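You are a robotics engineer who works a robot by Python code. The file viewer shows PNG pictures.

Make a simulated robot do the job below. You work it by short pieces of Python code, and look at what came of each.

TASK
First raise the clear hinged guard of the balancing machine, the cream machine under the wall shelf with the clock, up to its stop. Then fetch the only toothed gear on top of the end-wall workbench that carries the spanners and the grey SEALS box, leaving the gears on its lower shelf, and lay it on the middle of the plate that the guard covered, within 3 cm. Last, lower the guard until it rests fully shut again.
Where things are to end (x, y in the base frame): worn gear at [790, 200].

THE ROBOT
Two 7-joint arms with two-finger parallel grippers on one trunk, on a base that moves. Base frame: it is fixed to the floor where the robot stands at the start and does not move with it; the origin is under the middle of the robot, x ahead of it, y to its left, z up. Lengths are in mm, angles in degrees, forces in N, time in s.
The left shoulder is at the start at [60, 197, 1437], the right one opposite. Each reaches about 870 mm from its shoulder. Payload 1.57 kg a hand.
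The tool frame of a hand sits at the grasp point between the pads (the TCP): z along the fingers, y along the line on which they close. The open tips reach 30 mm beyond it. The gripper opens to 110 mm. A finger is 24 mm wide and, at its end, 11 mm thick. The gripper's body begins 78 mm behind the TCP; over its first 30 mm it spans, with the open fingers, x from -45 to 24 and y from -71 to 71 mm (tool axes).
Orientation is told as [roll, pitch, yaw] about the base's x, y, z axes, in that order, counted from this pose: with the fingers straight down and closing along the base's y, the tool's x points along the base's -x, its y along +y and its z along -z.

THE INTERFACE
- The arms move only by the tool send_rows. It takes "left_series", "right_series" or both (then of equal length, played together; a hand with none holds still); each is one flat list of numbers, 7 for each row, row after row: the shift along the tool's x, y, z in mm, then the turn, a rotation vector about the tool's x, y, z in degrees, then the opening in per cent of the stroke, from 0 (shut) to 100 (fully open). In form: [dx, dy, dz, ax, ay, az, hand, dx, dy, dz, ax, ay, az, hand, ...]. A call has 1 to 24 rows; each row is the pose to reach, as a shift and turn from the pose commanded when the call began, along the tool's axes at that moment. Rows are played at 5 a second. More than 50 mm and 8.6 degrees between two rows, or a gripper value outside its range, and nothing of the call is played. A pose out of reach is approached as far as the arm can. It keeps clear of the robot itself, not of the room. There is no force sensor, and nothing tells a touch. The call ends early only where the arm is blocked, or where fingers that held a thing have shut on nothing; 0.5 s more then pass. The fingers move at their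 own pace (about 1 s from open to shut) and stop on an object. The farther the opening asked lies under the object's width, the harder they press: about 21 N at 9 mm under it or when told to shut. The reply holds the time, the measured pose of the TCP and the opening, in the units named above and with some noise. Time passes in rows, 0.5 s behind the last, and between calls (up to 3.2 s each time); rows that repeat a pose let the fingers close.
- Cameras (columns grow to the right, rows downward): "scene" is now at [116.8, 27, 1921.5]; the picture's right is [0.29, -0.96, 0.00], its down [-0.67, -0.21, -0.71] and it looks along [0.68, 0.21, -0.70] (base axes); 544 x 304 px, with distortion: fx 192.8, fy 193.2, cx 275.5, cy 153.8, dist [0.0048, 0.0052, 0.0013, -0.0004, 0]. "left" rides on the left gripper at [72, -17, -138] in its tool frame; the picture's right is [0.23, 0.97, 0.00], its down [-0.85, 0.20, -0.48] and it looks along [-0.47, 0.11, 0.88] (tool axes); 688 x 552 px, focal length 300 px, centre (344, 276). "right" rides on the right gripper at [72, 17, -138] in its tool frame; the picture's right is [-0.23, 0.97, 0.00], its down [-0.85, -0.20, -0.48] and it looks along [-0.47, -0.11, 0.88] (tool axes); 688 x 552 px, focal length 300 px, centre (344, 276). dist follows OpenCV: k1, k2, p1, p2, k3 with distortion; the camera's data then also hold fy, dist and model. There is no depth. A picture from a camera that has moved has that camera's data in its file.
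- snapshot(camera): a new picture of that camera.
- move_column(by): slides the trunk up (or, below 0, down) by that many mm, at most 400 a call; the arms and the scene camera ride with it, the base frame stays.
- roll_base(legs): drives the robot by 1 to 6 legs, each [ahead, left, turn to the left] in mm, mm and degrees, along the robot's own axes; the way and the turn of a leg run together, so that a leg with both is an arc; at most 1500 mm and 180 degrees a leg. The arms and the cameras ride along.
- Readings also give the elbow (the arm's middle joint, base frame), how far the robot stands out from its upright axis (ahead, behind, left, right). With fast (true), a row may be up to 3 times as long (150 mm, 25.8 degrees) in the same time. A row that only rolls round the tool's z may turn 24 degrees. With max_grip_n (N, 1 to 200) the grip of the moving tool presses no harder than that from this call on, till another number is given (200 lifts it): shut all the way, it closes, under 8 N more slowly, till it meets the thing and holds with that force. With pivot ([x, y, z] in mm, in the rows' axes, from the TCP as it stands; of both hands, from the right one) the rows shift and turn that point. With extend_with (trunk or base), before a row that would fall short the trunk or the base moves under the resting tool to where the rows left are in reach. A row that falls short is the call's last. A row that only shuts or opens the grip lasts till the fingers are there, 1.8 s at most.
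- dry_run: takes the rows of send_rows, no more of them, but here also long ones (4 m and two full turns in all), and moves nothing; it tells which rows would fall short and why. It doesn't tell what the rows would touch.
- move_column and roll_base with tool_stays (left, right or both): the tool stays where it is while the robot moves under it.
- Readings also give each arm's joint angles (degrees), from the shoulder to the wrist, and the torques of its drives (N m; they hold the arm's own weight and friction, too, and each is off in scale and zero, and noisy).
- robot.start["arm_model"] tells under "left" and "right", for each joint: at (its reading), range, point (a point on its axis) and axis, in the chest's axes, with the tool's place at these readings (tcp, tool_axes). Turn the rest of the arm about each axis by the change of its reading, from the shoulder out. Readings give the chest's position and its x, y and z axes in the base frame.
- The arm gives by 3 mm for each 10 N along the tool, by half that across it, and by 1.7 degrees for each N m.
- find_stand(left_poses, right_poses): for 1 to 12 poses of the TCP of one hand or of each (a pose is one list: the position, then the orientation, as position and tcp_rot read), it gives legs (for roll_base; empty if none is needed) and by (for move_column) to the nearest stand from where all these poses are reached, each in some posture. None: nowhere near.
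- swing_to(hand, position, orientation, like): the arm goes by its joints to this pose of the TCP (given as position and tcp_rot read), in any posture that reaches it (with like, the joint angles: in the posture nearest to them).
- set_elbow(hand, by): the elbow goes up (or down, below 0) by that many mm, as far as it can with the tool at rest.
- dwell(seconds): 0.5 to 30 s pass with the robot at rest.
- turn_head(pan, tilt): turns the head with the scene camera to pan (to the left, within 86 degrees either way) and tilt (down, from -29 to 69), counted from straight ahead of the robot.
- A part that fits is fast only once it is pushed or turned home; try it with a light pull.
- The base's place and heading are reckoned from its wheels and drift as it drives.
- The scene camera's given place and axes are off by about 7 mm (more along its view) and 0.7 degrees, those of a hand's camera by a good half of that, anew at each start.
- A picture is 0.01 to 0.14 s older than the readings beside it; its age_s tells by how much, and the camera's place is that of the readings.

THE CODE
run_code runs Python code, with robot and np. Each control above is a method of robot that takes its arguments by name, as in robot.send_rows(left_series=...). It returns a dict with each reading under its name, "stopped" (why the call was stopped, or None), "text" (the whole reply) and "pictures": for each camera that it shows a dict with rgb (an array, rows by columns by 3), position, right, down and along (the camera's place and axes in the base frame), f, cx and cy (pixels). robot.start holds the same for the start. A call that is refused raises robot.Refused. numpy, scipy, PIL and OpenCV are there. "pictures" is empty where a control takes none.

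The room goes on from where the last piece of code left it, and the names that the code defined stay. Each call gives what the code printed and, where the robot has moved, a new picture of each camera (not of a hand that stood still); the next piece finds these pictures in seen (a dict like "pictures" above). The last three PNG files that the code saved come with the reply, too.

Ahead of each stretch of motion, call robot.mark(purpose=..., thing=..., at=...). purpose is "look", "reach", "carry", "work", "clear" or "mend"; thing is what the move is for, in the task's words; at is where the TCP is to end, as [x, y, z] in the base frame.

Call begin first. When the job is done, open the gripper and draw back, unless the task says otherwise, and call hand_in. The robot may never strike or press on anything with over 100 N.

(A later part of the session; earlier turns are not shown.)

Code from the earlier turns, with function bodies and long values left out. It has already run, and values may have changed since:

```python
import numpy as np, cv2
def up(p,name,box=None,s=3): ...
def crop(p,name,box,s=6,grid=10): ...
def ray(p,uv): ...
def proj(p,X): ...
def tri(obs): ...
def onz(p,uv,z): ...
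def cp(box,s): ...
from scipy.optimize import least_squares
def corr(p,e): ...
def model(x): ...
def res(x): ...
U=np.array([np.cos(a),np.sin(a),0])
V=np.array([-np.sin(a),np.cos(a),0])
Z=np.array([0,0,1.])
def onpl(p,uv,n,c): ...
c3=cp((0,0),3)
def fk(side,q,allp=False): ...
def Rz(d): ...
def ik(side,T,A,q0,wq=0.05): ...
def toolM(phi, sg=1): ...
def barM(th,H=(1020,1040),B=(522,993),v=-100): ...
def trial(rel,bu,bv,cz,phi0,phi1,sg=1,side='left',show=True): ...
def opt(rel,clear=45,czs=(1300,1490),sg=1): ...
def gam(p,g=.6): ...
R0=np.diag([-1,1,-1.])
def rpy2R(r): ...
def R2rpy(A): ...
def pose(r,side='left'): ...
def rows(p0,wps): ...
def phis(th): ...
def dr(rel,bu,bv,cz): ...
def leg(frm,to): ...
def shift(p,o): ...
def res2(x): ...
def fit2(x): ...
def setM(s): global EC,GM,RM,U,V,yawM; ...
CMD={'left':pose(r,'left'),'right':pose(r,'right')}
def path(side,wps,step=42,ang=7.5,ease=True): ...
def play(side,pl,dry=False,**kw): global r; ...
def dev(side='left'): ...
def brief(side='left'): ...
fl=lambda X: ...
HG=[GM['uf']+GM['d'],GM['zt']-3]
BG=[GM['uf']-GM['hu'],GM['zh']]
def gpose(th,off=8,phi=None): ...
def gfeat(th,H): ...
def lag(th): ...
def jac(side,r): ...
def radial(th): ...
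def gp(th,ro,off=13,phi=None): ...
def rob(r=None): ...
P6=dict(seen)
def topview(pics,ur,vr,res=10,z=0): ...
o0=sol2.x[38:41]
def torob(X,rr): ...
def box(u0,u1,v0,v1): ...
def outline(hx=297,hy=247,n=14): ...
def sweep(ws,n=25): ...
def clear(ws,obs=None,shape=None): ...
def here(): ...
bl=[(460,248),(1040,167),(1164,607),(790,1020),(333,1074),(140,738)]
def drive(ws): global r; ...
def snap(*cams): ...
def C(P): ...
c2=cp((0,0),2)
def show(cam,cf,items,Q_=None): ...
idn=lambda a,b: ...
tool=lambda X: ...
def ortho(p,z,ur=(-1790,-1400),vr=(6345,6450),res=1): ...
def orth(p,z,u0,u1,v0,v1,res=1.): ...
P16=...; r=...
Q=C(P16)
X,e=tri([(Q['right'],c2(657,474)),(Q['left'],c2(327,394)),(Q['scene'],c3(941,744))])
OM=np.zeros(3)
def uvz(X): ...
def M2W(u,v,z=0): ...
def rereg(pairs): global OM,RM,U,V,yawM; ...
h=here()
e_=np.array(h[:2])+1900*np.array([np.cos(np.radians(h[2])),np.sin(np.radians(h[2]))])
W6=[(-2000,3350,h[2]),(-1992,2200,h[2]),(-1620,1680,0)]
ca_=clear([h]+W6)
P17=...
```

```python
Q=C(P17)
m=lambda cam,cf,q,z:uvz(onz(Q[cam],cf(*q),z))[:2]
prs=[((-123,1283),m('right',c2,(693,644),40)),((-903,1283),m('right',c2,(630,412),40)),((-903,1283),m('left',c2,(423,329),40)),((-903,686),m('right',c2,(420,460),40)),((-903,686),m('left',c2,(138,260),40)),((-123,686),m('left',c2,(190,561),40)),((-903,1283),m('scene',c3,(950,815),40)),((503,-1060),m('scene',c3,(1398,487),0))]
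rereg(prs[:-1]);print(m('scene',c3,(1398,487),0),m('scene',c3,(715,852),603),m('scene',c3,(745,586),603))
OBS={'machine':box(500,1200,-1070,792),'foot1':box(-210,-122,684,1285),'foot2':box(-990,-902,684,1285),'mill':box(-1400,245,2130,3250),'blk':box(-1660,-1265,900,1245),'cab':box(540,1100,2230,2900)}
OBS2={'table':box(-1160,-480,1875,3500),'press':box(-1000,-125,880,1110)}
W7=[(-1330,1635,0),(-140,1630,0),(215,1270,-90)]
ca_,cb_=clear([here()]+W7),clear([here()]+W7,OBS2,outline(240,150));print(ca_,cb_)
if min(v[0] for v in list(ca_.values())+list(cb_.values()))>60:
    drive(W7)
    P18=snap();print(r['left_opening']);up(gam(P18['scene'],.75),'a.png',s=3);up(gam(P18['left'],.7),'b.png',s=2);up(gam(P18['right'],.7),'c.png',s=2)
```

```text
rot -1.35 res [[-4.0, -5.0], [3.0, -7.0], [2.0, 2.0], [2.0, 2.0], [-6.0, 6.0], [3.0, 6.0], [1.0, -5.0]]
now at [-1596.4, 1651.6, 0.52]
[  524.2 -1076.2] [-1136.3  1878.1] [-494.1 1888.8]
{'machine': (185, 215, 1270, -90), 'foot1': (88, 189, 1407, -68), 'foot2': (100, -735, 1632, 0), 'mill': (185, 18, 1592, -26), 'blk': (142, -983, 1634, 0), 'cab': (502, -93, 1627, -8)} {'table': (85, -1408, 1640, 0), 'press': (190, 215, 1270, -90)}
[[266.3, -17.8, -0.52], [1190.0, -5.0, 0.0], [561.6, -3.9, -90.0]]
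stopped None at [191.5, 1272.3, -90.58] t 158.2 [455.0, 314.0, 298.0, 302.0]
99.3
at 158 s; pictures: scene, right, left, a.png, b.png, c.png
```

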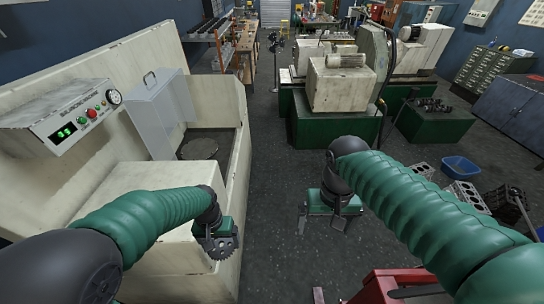

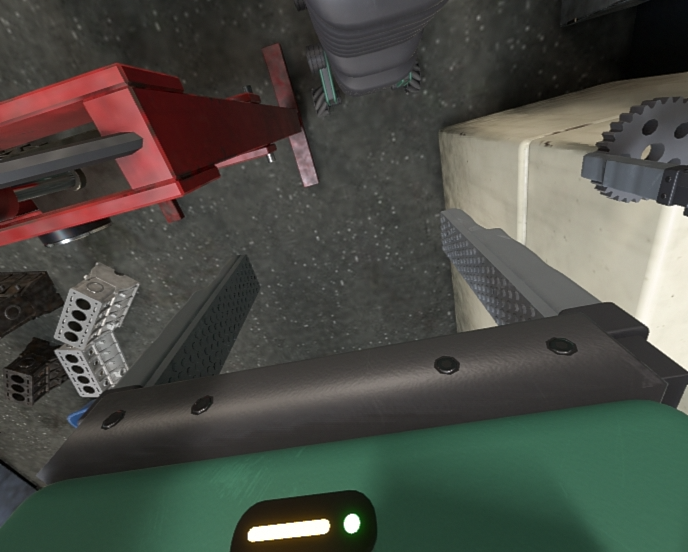

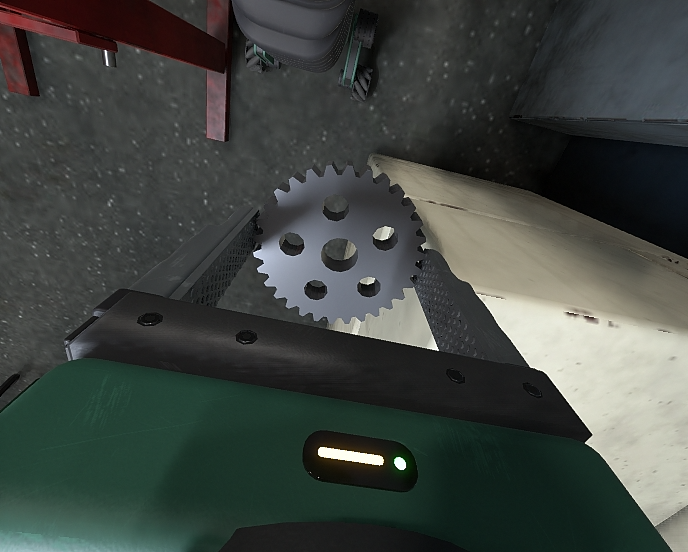

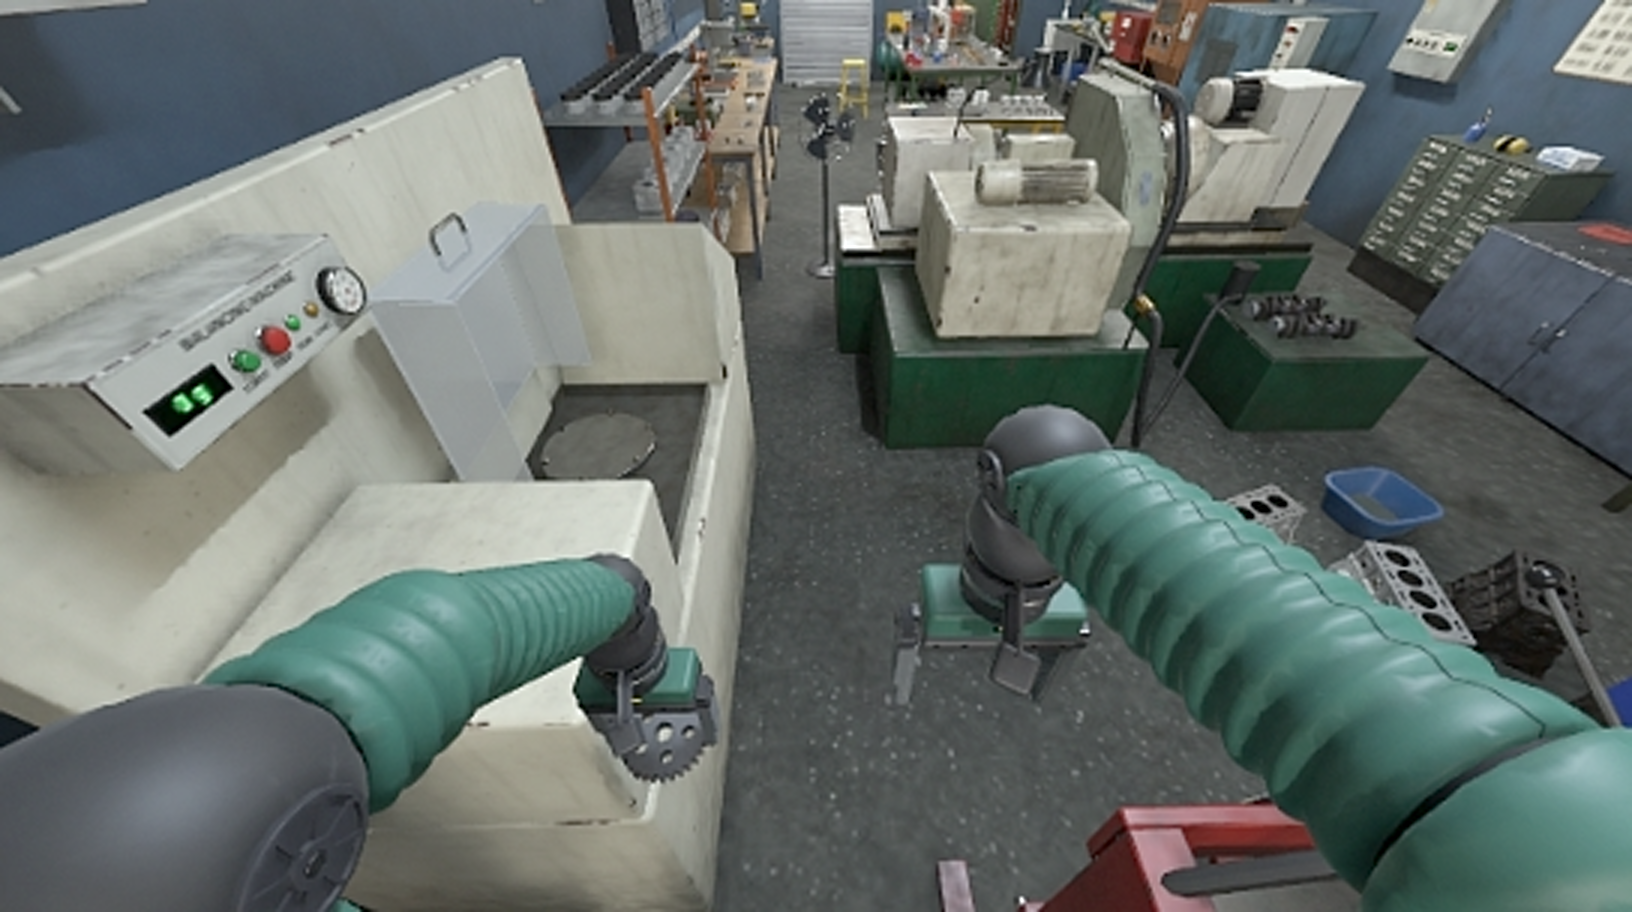

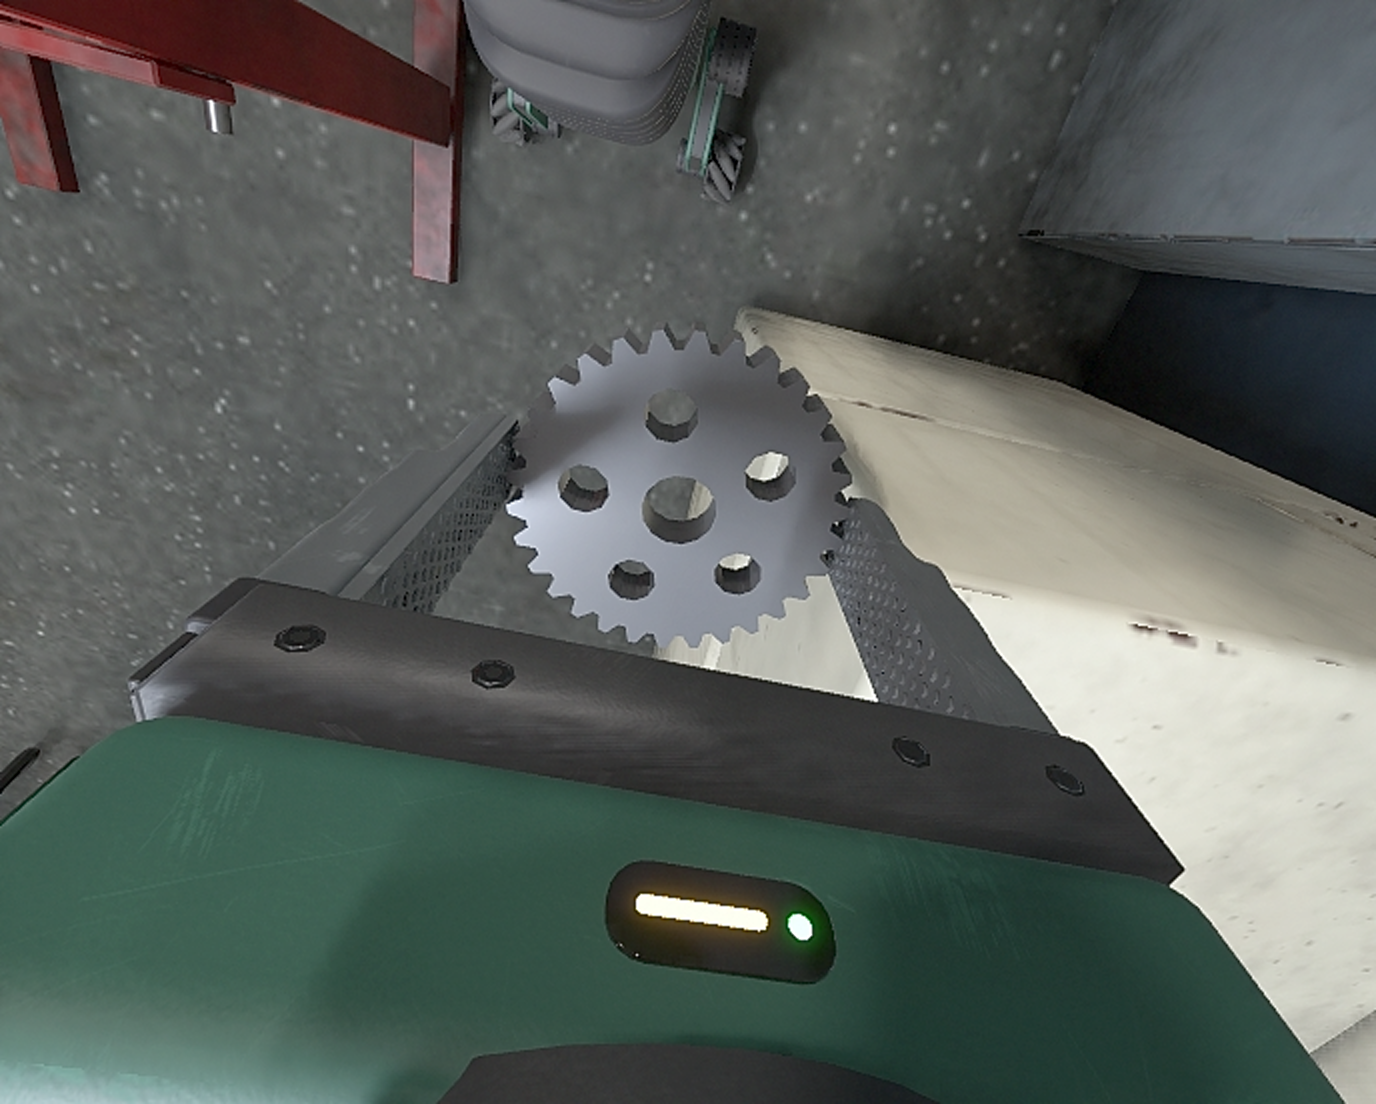

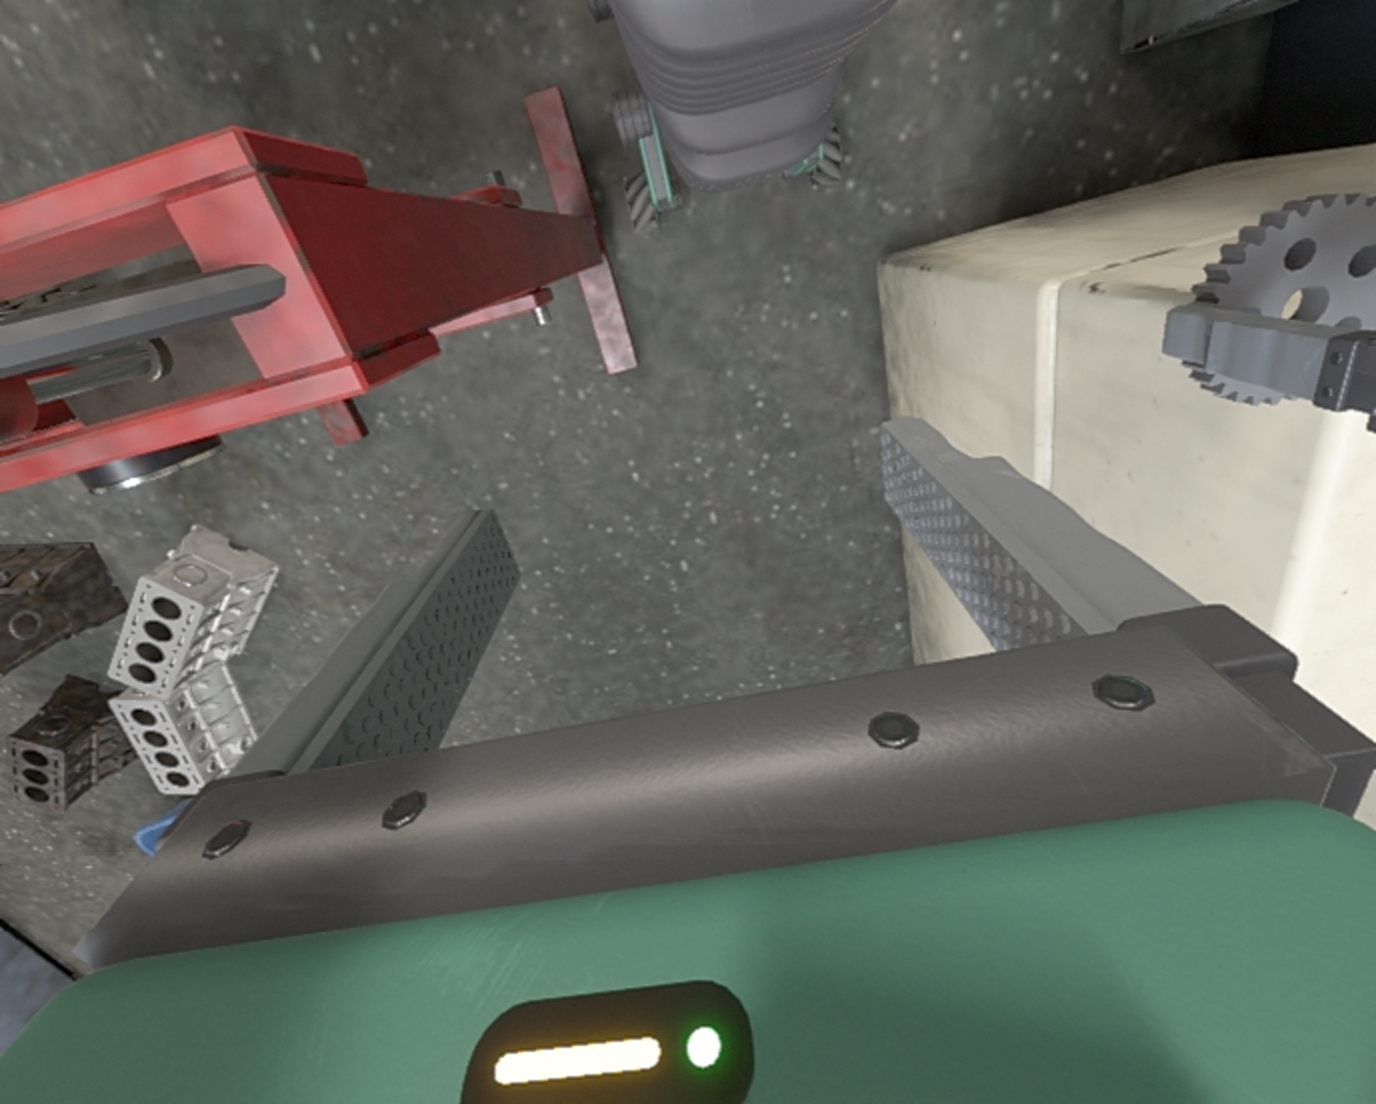

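```python
Q=C(P18)
prs=[((-123,1283),m('right',c2,(556,86),40)),((-123,686),m('right',c2,(637,367),40)),((-123,686),m('left',c2,(450,282),40)),((-903,686),m('left',c2,(62,191),40)),((503,790),m('right',c2,(879,263),0)),((503,790),m('left',c2,(739,306),0)),((-142,-1123),m('scene',c3,(886,447),0))]
rereg(prs)
print('machine edge',m('right',c2,(915,662),0),m('scene',c3,(714,905),0),m('scene',c3,(757,450),0),'press',m('right',c2,(238,127),1250),m('right',c2,(364,392),1250))
def dr2(bu,bv,rel,cz=None):
    Rs=Rz(rel);ch=np.array(r['chest position']);c=np.array([bu,bv,cz or ch[2]]);Rb=rob()[1]
    cv=lambda T,A,g=70:(Rb@Rs.T@(np.array(T,float)-c)+ch,Rb@Rs.T@A,g)
    Ad=Rz(rel)@R0
    w=[cv([804,-104,1010],Ad),cv([804,-104,940],Ad),cv([800,-104,1000],Ad),cv([690,-104,1300],toolM(78)),cv([740,-104,1580],toolM(58)),cv([900,-103,1605],toolM(52))]
    for th in np.linspace(88,-1,16):
        A=toolM(phis(th));w.append(cv(barM(th,HG,BG,-103)-15*A[:,2],A))
    print(bu,bv,rel,robot.dry_run(left_series=rows(CMD['left'],w))['text'])
for s in[(150,190,-80),(155,150,-82),(170,170,-90),(165,200,-87),(150,120,-85),(150,220,-85)]:dr2(*s)
```

```text
rot -0.01 res [[10.0, -5.0], [3.0, -4.0], [1.0, -6.0], [-1.0, 4.0], [-10.0, 9.0], [-2.0, 4.0], [-0.0, -2.0]]
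now at [196.1, 1262.6, -90.58]
machine edge [ 520.9 -483.5] [500.3 773.5] [  525.1 -1107.9] press [-137.  1059.7] [-139.6  919.5]
150 190 -80 every row is in reach
155 150 -82 left hand would fall short: row 16, 17, 18 (row 16: joint 4 at its end (1 is at the shoulder); short by 10.0 mm and 0.0 degrees; another posture of the arm reaches the last pose; with extend_with the robot looks for a place from which the rows are in reach)
170 170 -90 left hand would fall short: row 16, 17, 18, 19, 20 (row 16: joint 4 at its end (1 is at the shoulder); short by 43.0 mm and 2.0 degrees; another posture of the arm reaches the last pose; with extend_with the robot looks for a place from which the rows are in reach)
165 200 -87 every row is in reach
150 120 -85 left hand would fall short: row 15, 16, 17, 18, 19, 20, 21, 22 (row 15: joint 4 at its end (1 is at the shoulder); short by 25.0 mm and 1.0 degrees; another posture of the arm reaches the last pose; with extend_with the robot looks for a place from which the rows are in reach)
150 220 -85 every row is in reach
at 158 s; pictures: scene
```

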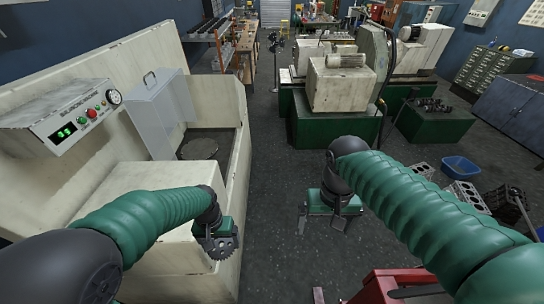

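```python
for s in[(165,215,-86),(160,235,-87),(160,200,-86)]:dr2(*s)
W8=[(187,640,-89.5),(168,218,-85.5)]
ca_=clear([here()]+W8);print(ca_)
if min(v[0] for v in ca_.values())>50:
    robot.mark(purpose='carry',thing='worn gear',at=fl(M2W(804,-104,948)))
    drive(W8)
    if not r['stopped']: r=robot.turn_head(pan=58,tilt=50)
    P19=snap();r19=r;print(r['left_opening']);crop(P19['scene'],'a.png',(165,55,365,235),s=7);up(gam(P19['left'],.7),'b.png',s=2);crop(gam(P19['right'],.8),'c.png',(460,0,688,260),s=5,grid=20)
```

```text
165 215 -86 every row is in reach
160 235 -87 every row is in reach
160 200 -86 every row is in reach
{'machine': (62, 192, 1081, -90), 'foot1': (33, 172, 394, -87), 'foot2': (811, 170, 341, -87), 'mill': (568, 196, 1263, -91), 'blk': (1191, 177, 499, -88), 'cab': (679, 196, 1263, -91)}
at 158 s; pictures: scene
```

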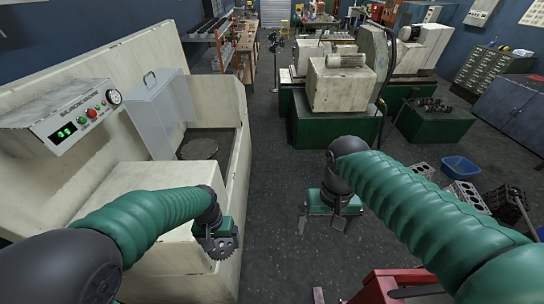

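```python
W8=[(190,360,-89.7),(172,220,-86)]
ca_=clear([here()]+W8);print(ca_)
if min(v[0] for v in ca_.values())>50:
    robot.mark(purpose='carry',thing='worn gear',at=fl(M2W(804,-104,948)))
    drive(W8)
    if not r['stopped']: r=robot.turn_head(pan=58,tilt=50)
    P19=snap();r19=r;print(r['left_opening']);crop(P19['scene'],'a.png',(165,55,365,235),s=7);up(gam(P19['left'],.7),'b.png',s=2);crop(gam(P19['right'],.8),'c.png',(460,0,688,260),s=5,grid=20)
```

```text
{'machine': (61, 172, 220, -86), 'foot1': (64, 190, 398, -90), 'foot2': (828, 172, 220, -86), 'mill': (568, 196, 1263, -91), 'blk': (1208, 190, 586, -90), 'cab': (679, 196, 1263, -91)}
[[902.6, -3.9, 0.88], [139.3, -23.2, 3.7]]
stopped None at [175.6, 217.9, -86.18] t 164.5 [456.0, 329.0, 302.0, 305.0]
99.3
at 166 s; pictures: scene, right, left, a.png, b.png, c.png
```

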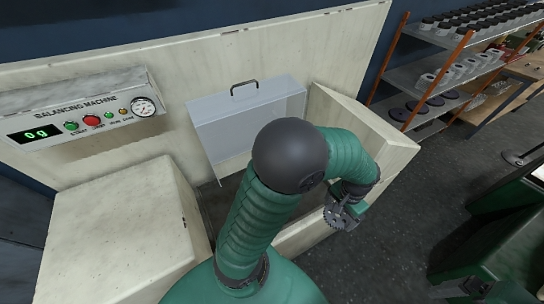

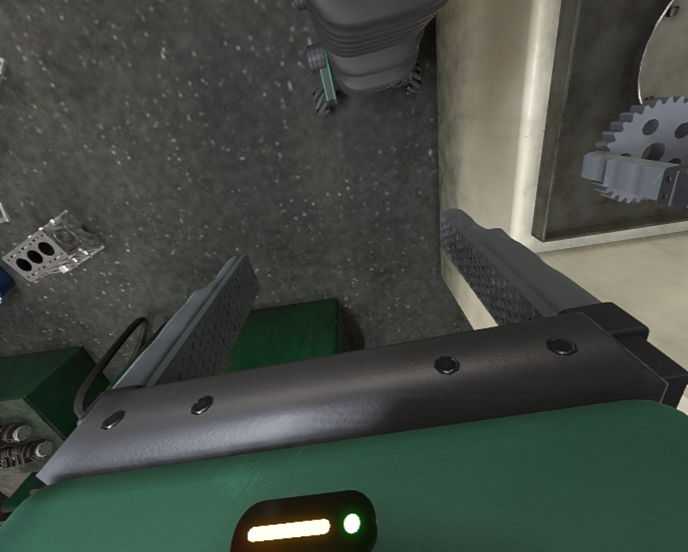

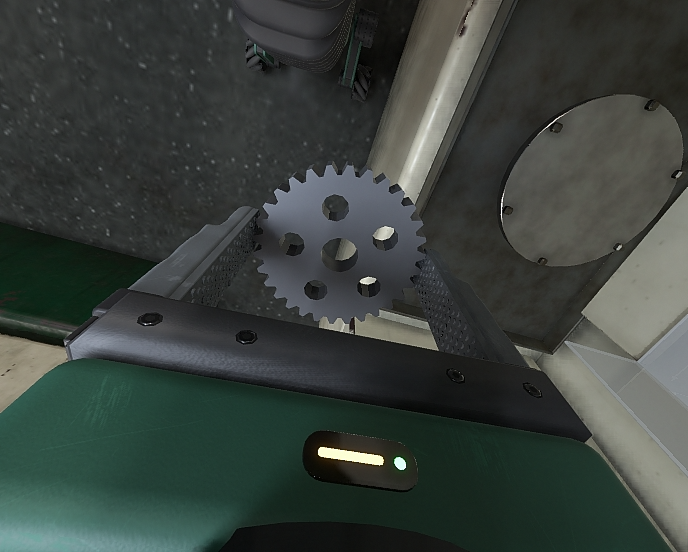

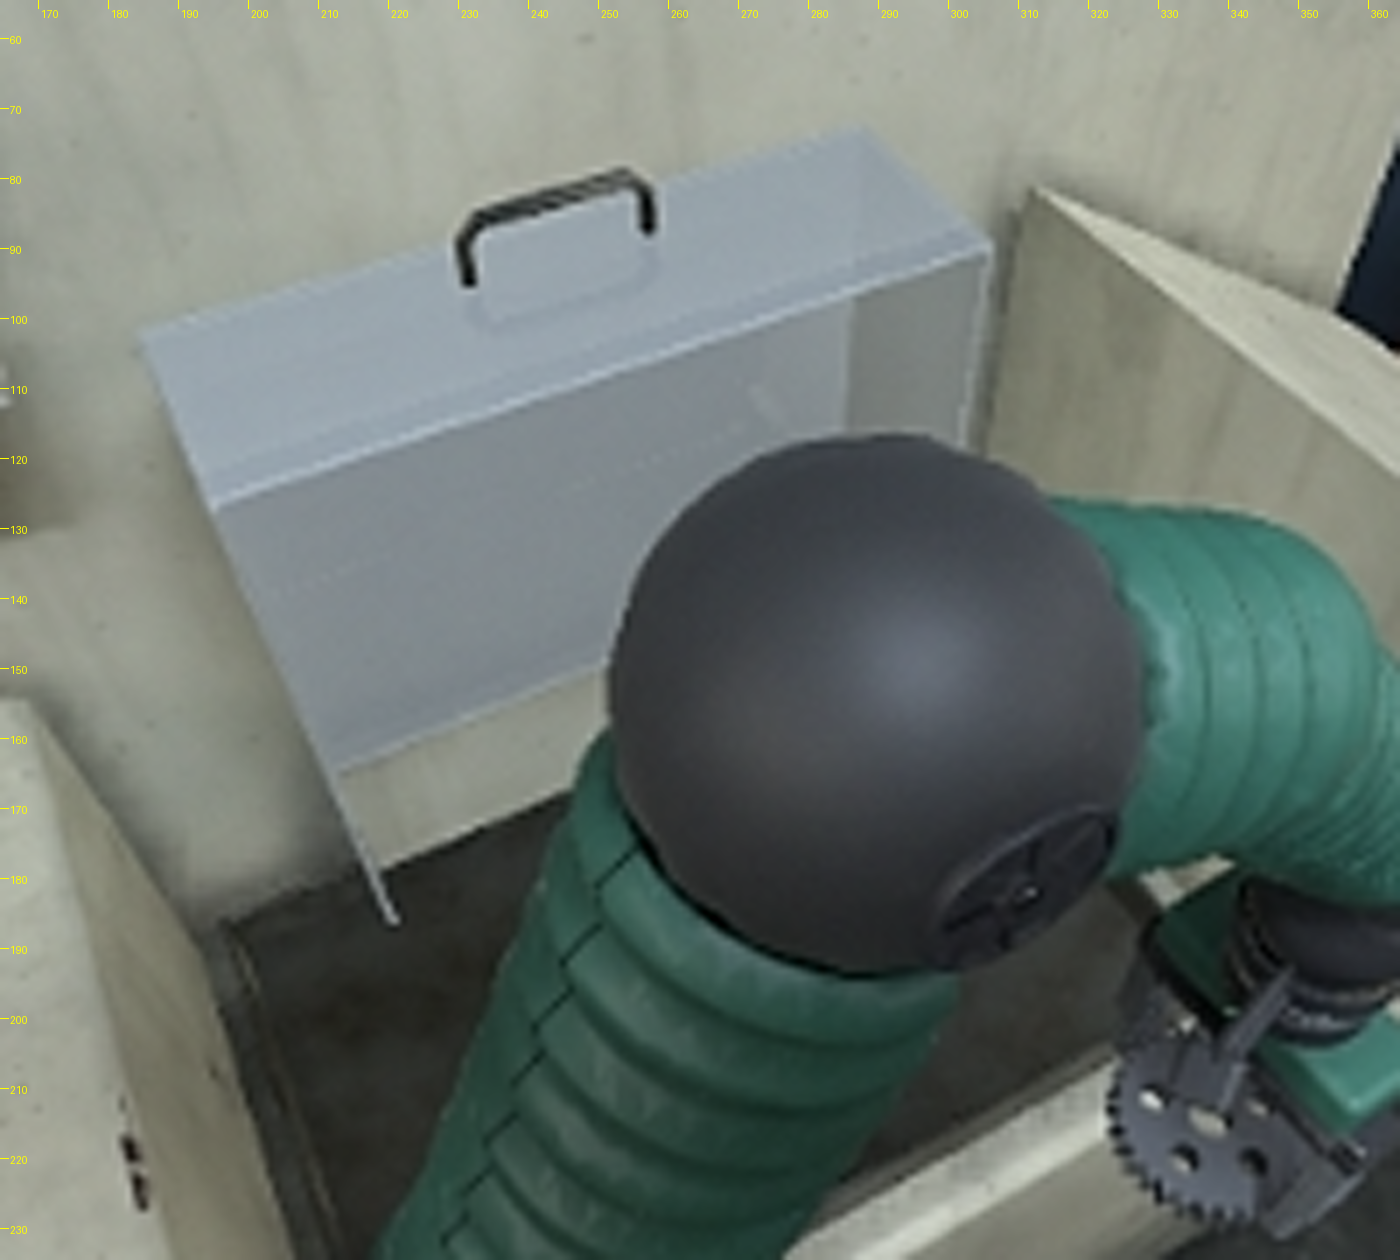

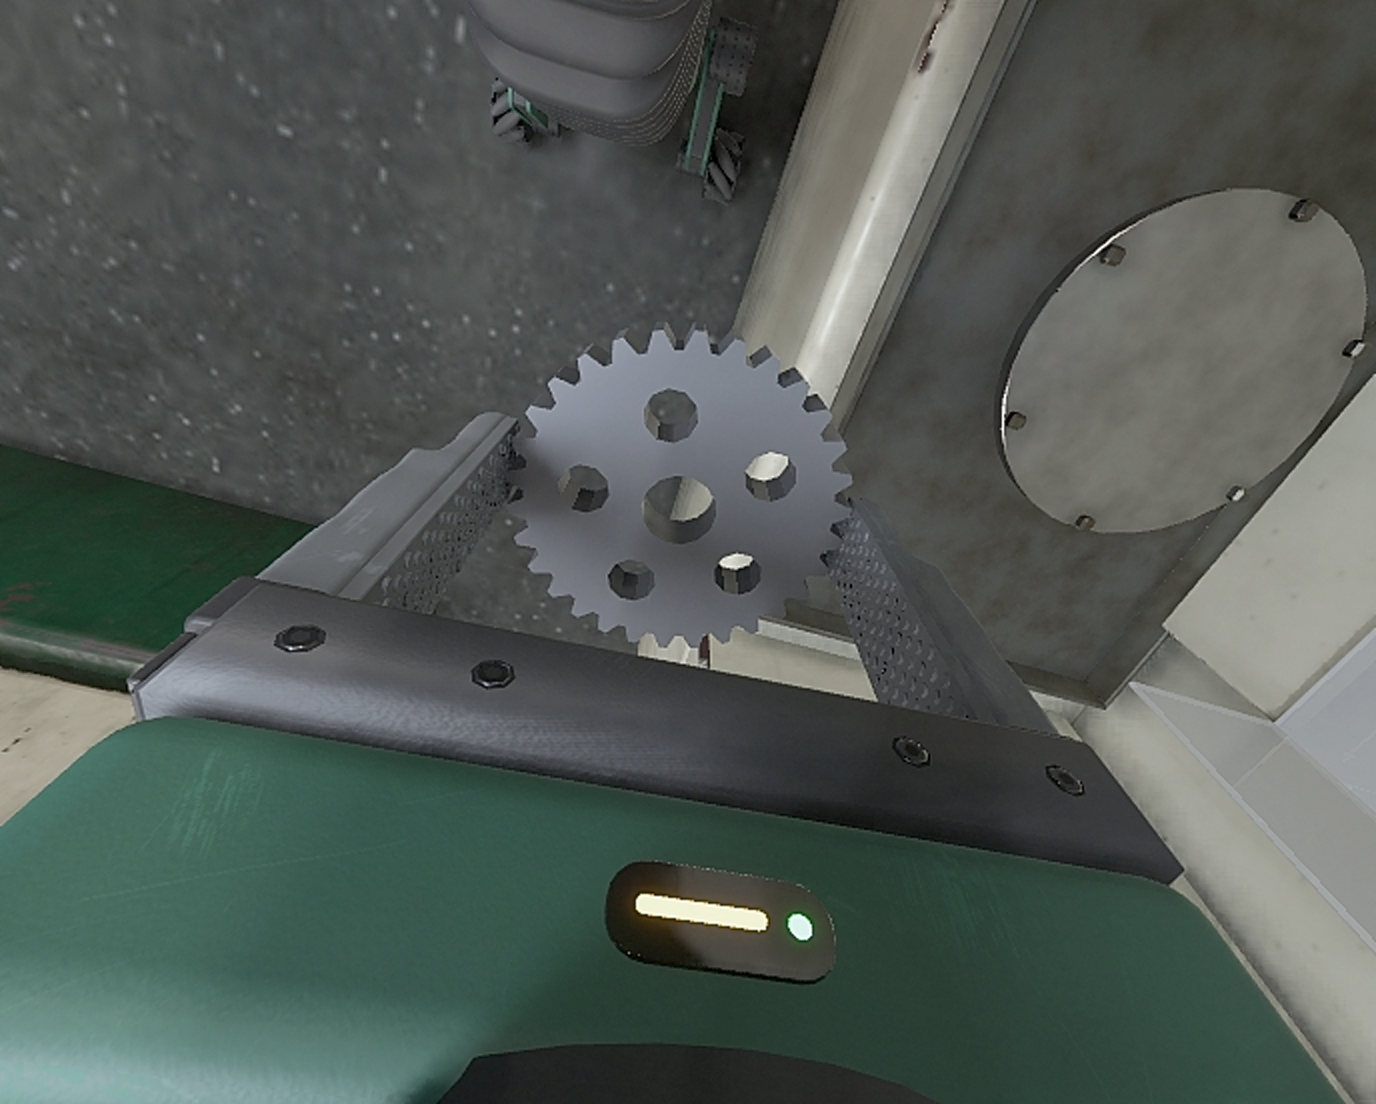

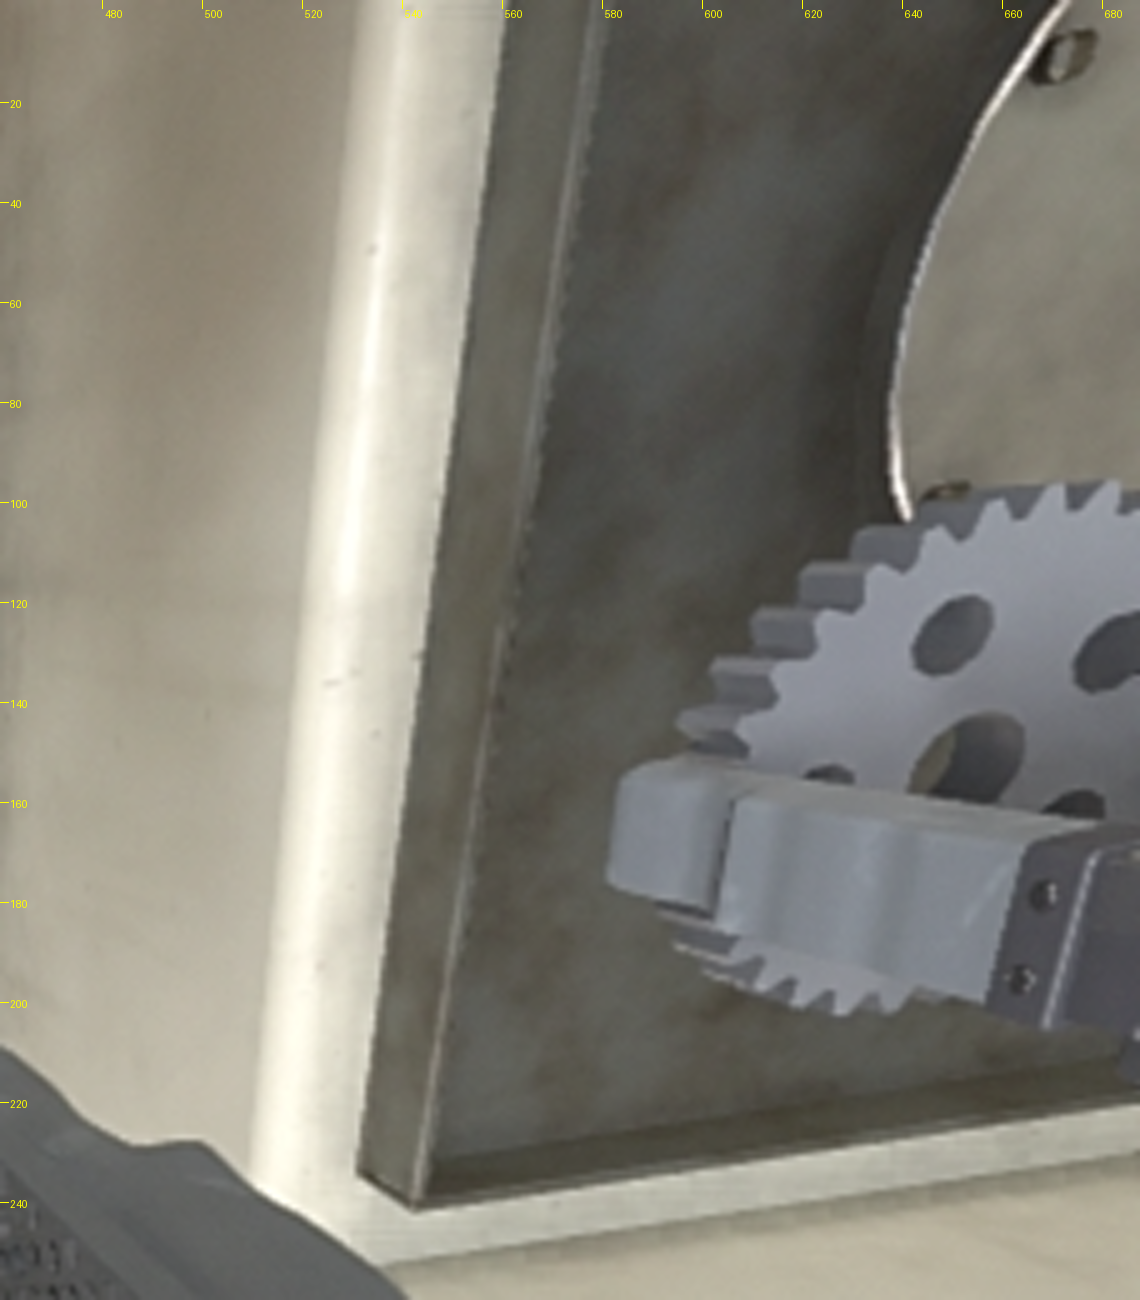

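```python
Q=Q19=C(P19);Q6=C(P6);R1=Rz(GM['yaw'])
old=lambda cam,uv,z:(R1.T@onz(Q6[cam],uv,z))[:2]
bn=[(1112,255),(1302,210),(1356,348),(1237,494),(1085,523),(1015,420)]
ca=cp((455,100),6);cc=cp((165,60),7);cd=cp((165,55),7)
prs=[(old('left',ca(*a_),925),m('left',c2,b_,925)) for a_,b_ in zip(bl,bn)]
print('plate centre old',np.mean([p[0] for p in prs],0))
for a_,b_,z in[((74,305),(137,333),1495),((141,480),(211,510),1490),((938,213),(993,242),1490),((411,255),(468,283),1494),((593,200),(648,231),1494),((350,895),(393,921),1030)]:
    prs.append((old('scene',cc(*a_),z),m('scene',cd,b_,z)))
rereg(prs)
PC=np.mean([m('left',c2,b_,925) for b_ in bn],0);print('plate',PC,'in start frame',Rz(-o0[2])@(R1@[*PC,0]-[o0[0],o0[1],0]))
Ad=CMD['left'][1]
hd=here()[2];Ad=RM@Rz(hd+18)@R0
pl=path('left',[(M2W(610,-140,1170),RM@Rz(hd+10)@R0,70),(M2W(775,-108,1035),Ad,70),(M2W(*PC,975),Ad,70)],step=36)
play('left',pl+[(M2W(*PC,940),Ad,70)],dry=True)
```

```text
plate centre old [ 806.  -101.8]
rot 0.31 res [[-2.0, -0.0], [-2.0, 1.0], [-3.0, 2.0], [-1.0, 2.0], [-0.0, 1.0], [-0.0, -0.0], [1.0, -0.0], [4.0, -1.0], [2.0, 1.0], [0.0, -1.0], [3.0, -1.0], [-1.0, -1.0]]
now at [167.7, 216.2, -86.49]
plate [ 807.5 -102.6] in start frame [791.3 196.2   0. ]
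18 every row is in reach
at 166 s; pictures: scene
```

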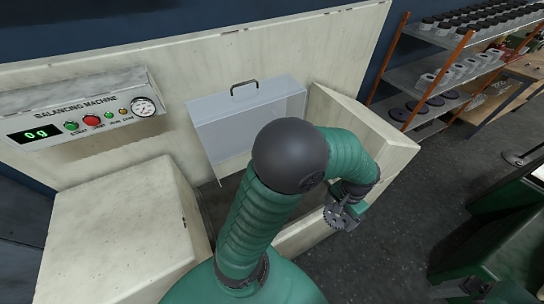

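```python
Ad=RM@toolM(90)
pl=path('left',[(M2W(610,-140,1175),Ad,70),(M2W(778,-108,1045),Ad,70),(M2W(*PC,986),Ad,70)],step=36)
d=play('left',pl+[(M2W(*PC,940),Ad,70)],dry=True)
if 'every row' in d['text']:
    robot.mark(purpose='carry',thing='worn gear',at=fl(M2W(*PC,950)))
    play('left',pl);brief()
    P20=snap();r20=r;up(gam(P20['left'],.7),'a.png',s=2);crop(gam(P20['scene'],.7),'b.png',(215,135,325,235),s=10)
```

```text
18 every row is in reach
t 170.7 pos [563.6, -66.2, 986.7] uvz [ 808.6 -100.   986.7] open 99.3 dev [ 2.6  1.1 -0.7] [0.1 0.  0.1] 
 q [55.6, 86.3, 0.6, 60.1, -1.1, 33.4, -58.0] tau [-0.84, -21.4, 0.41, -6.26, -0.19, 0.04, -0.14] chest [-139.4, 41.4, 1485.2]
at 171 s; pictures: scene, left, a.png, b.png
```

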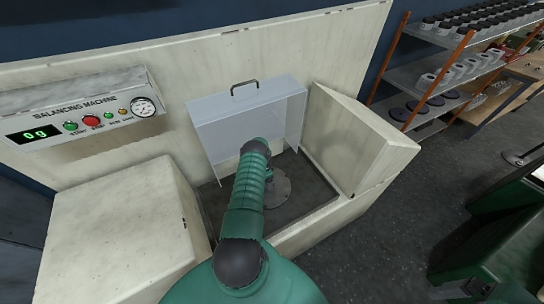

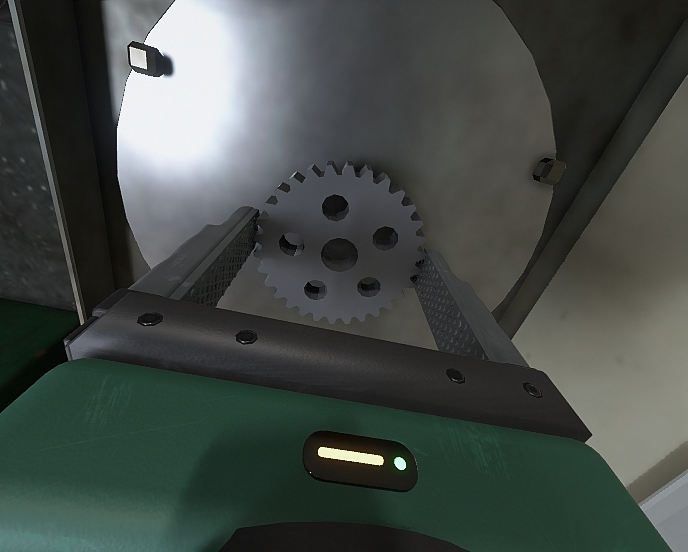

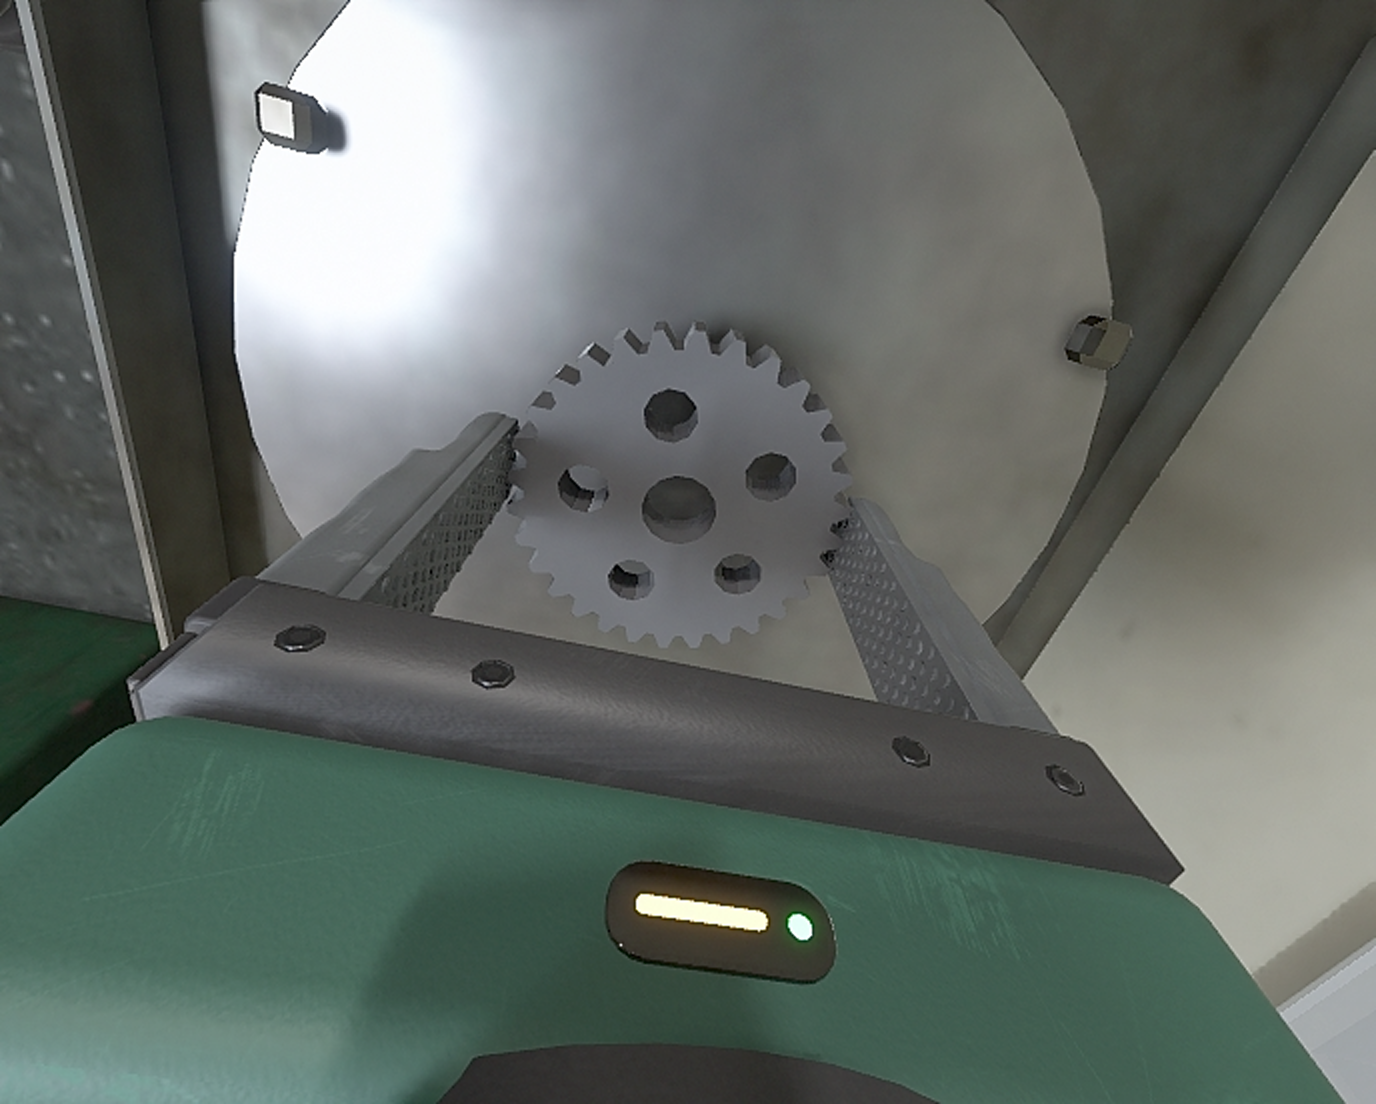

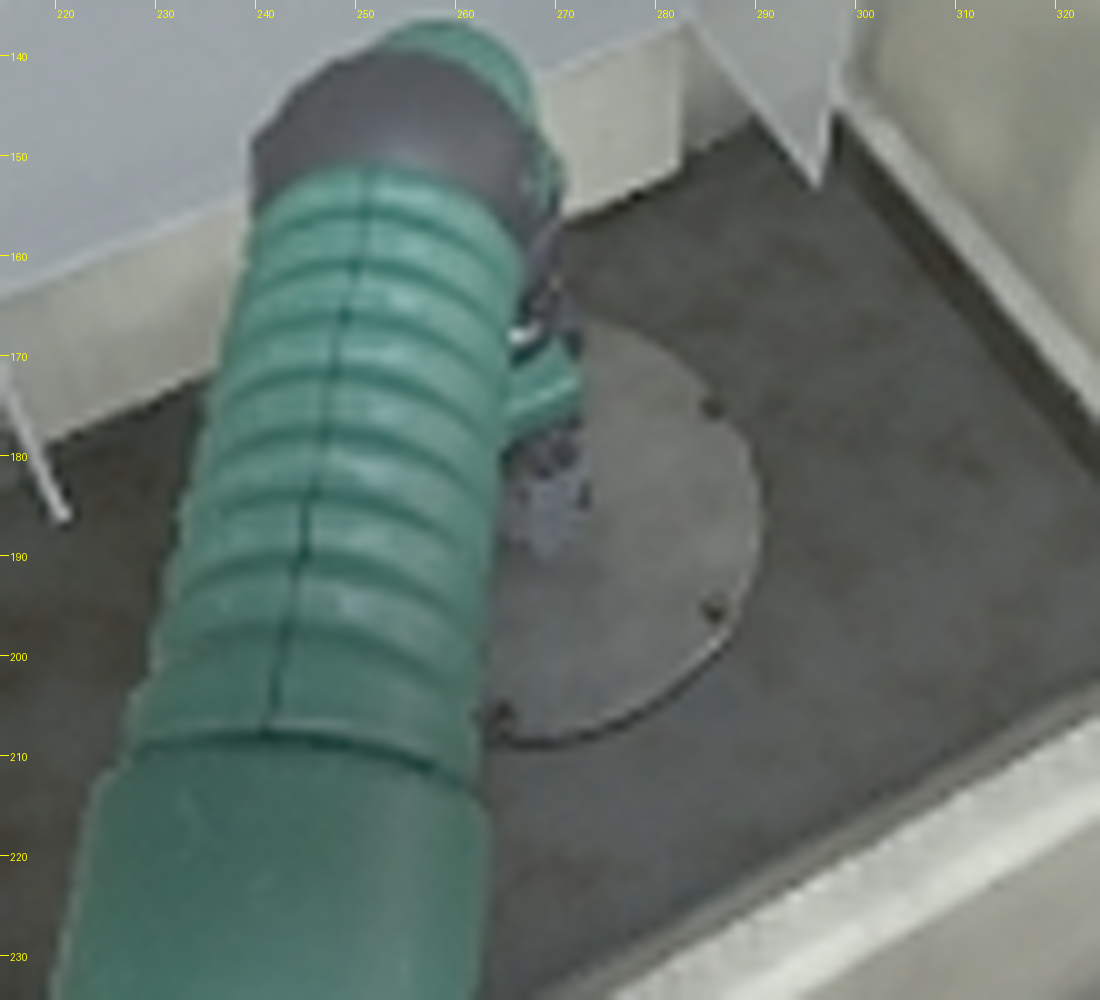

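```python
Q20=C(P20)
rim20=[(348,2),(300,62),(252,168),(235,260),(237,355),(262,455),(298,535),(1002,14),(1060,98),(1100,205),(1112,295),(1100,410),(1060,520),(990,618)]
rim19=[(1240,188),(1340,225),(1367,300),(1300,440),(1190,517),(1110,533),(1040,502),(1170,204)]
def fr(x):
    return np.array([np.linalg.norm(uvz(onz(q,c2(*p),x[2]))[:2]-x[:2])-x[3] for q,rim in((Q20['left'],rim20),(Q19['left'],rim19)) for p in rim])
s=least_squares(fr,[807,-102,920,150]);print(s.x,s.fun);PL=s.x
```

```text
[ 804.  -100.9  922.5  148.7] [-0.   0.4  0.3  0.  -0.1 -0.4  0.5  0.5  0.6  0.5  0.5  0.   0.2  0.4 -0.7 -1.4  0.3 -2.3 -0.2  2.6 -2.2  0.4]
at 171 s; pictures: none, as the robot has not moved
```

```python
Tp=M2W(PL[0]+.5,PL[1]-2,948)
play('left',[(Tp+Z*h_,Ad,70) for h_ in(27,15,7,2.5,0)]);brief()
```

```text
t 172.0 pos [560.6, -66.6, 955.0] uvz [805.7 -99.4 955. ] open 99.3 dev [ 3.5  1.2 -7. ] [0.2 0.  0.1] 
 q [55.4, 93.2, 0.8, 52.1, -1.2, 34.8, -57.9] tau [-0.6, -15.03, 1.38, -2.98, -0.01, 0.07, -0.13] chest [-143.6, 40.4, 1486.2]
at 172 s; pictures: scene, left
```

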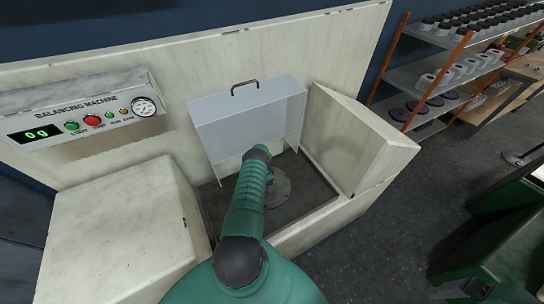

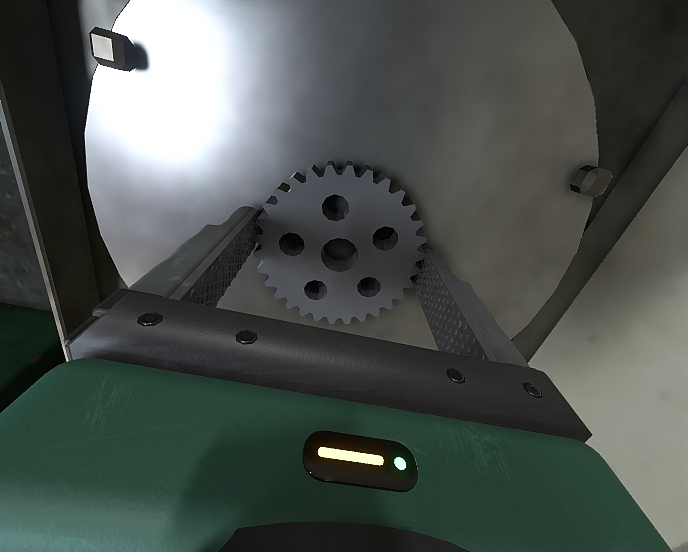

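```python
Tq=Tp+Z*6.5+V*1.5
robot.mark(purpose='clear',thing='worn gear',at=fl(Tq+Z*50))
play('left',[(Tq,Ad,70),(Tq,Ad,100)]);brief()
def tm(phi): return RM@toolM(phi)
if r['left_opening']>107:
    up_=[(Tq+Z*10,Ad,100),(Tq+Z*32,Ad,100)]
    sv=CMD['left'];CMD['left']=(Tq+Z*32,Ad)
    pl=up_+path('left',[(M2W(795,-102,1035),tm(90),100),(M2W(725,-103,1250),tm(82),70),(M2W(715,-103,1470),tm(68),45),(M2W(780,-103,1590),tm(57),32),(M2W(898,-103,1606),tm(51),30)],step=42,ease=False);CMD['left']=sv
    e_=pl[-1];pl=pl[:-1]+[(pl[-2][0]*.3+e_[0]*.7,e_[1],30),e_]
    d=play('left',pl,dry=True)
    if 'every row' in d['text']:
        robot.mark(purpose='reach',thing='handle of the clear hinged guard',at=fl(M2W(945,-103,1548)))
        play('left',pl);brief()
        P21=snap();r21=r;crop(gam(P21['left'],.8),'a.png',(270,110,430,310),s=6,grid=20);crop(gam(P21['scene'],.7),'b.png',(215,135,325,235),s=10);up(gam(P21['left'],.8),'c.png',s=2)
```

```text
t 173.0 pos [559.5, -64.0, 955.5] uvz [805.4 -96.6 955.5] open 110.2 dev [ 4.8  1.  -1. ] [0.2 0.  0.1] 
 q [55.6, 92.4, 0.8, 53.7, -1.2, 33.9, -58.0] tau [-0.65, -17.04, 0.96, -4.8, -0.23, 0.08, -0.1] chest [-141.4, 41.0, 1484.7]
22 every row is in reach
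t 177.8 pos [650.3, -36.9, 1606.0] uvz [ 900.2  -98.6 1606. ] open 32.4 dev [4.4 1.7 1.4] [ 0.2  0.3 -0. ] 
 q [40.6, 23.6, -16.3, 66.2, -16.2, 58.7, -52.4] tau [-0.87, -13.22, -0.8, -7.31, -0.67, -0.73, -0.17] chest [-141.7, 40.9, 1484.7]
at 178 s; pictures: scene, left, a.png, b.png, c.png
```

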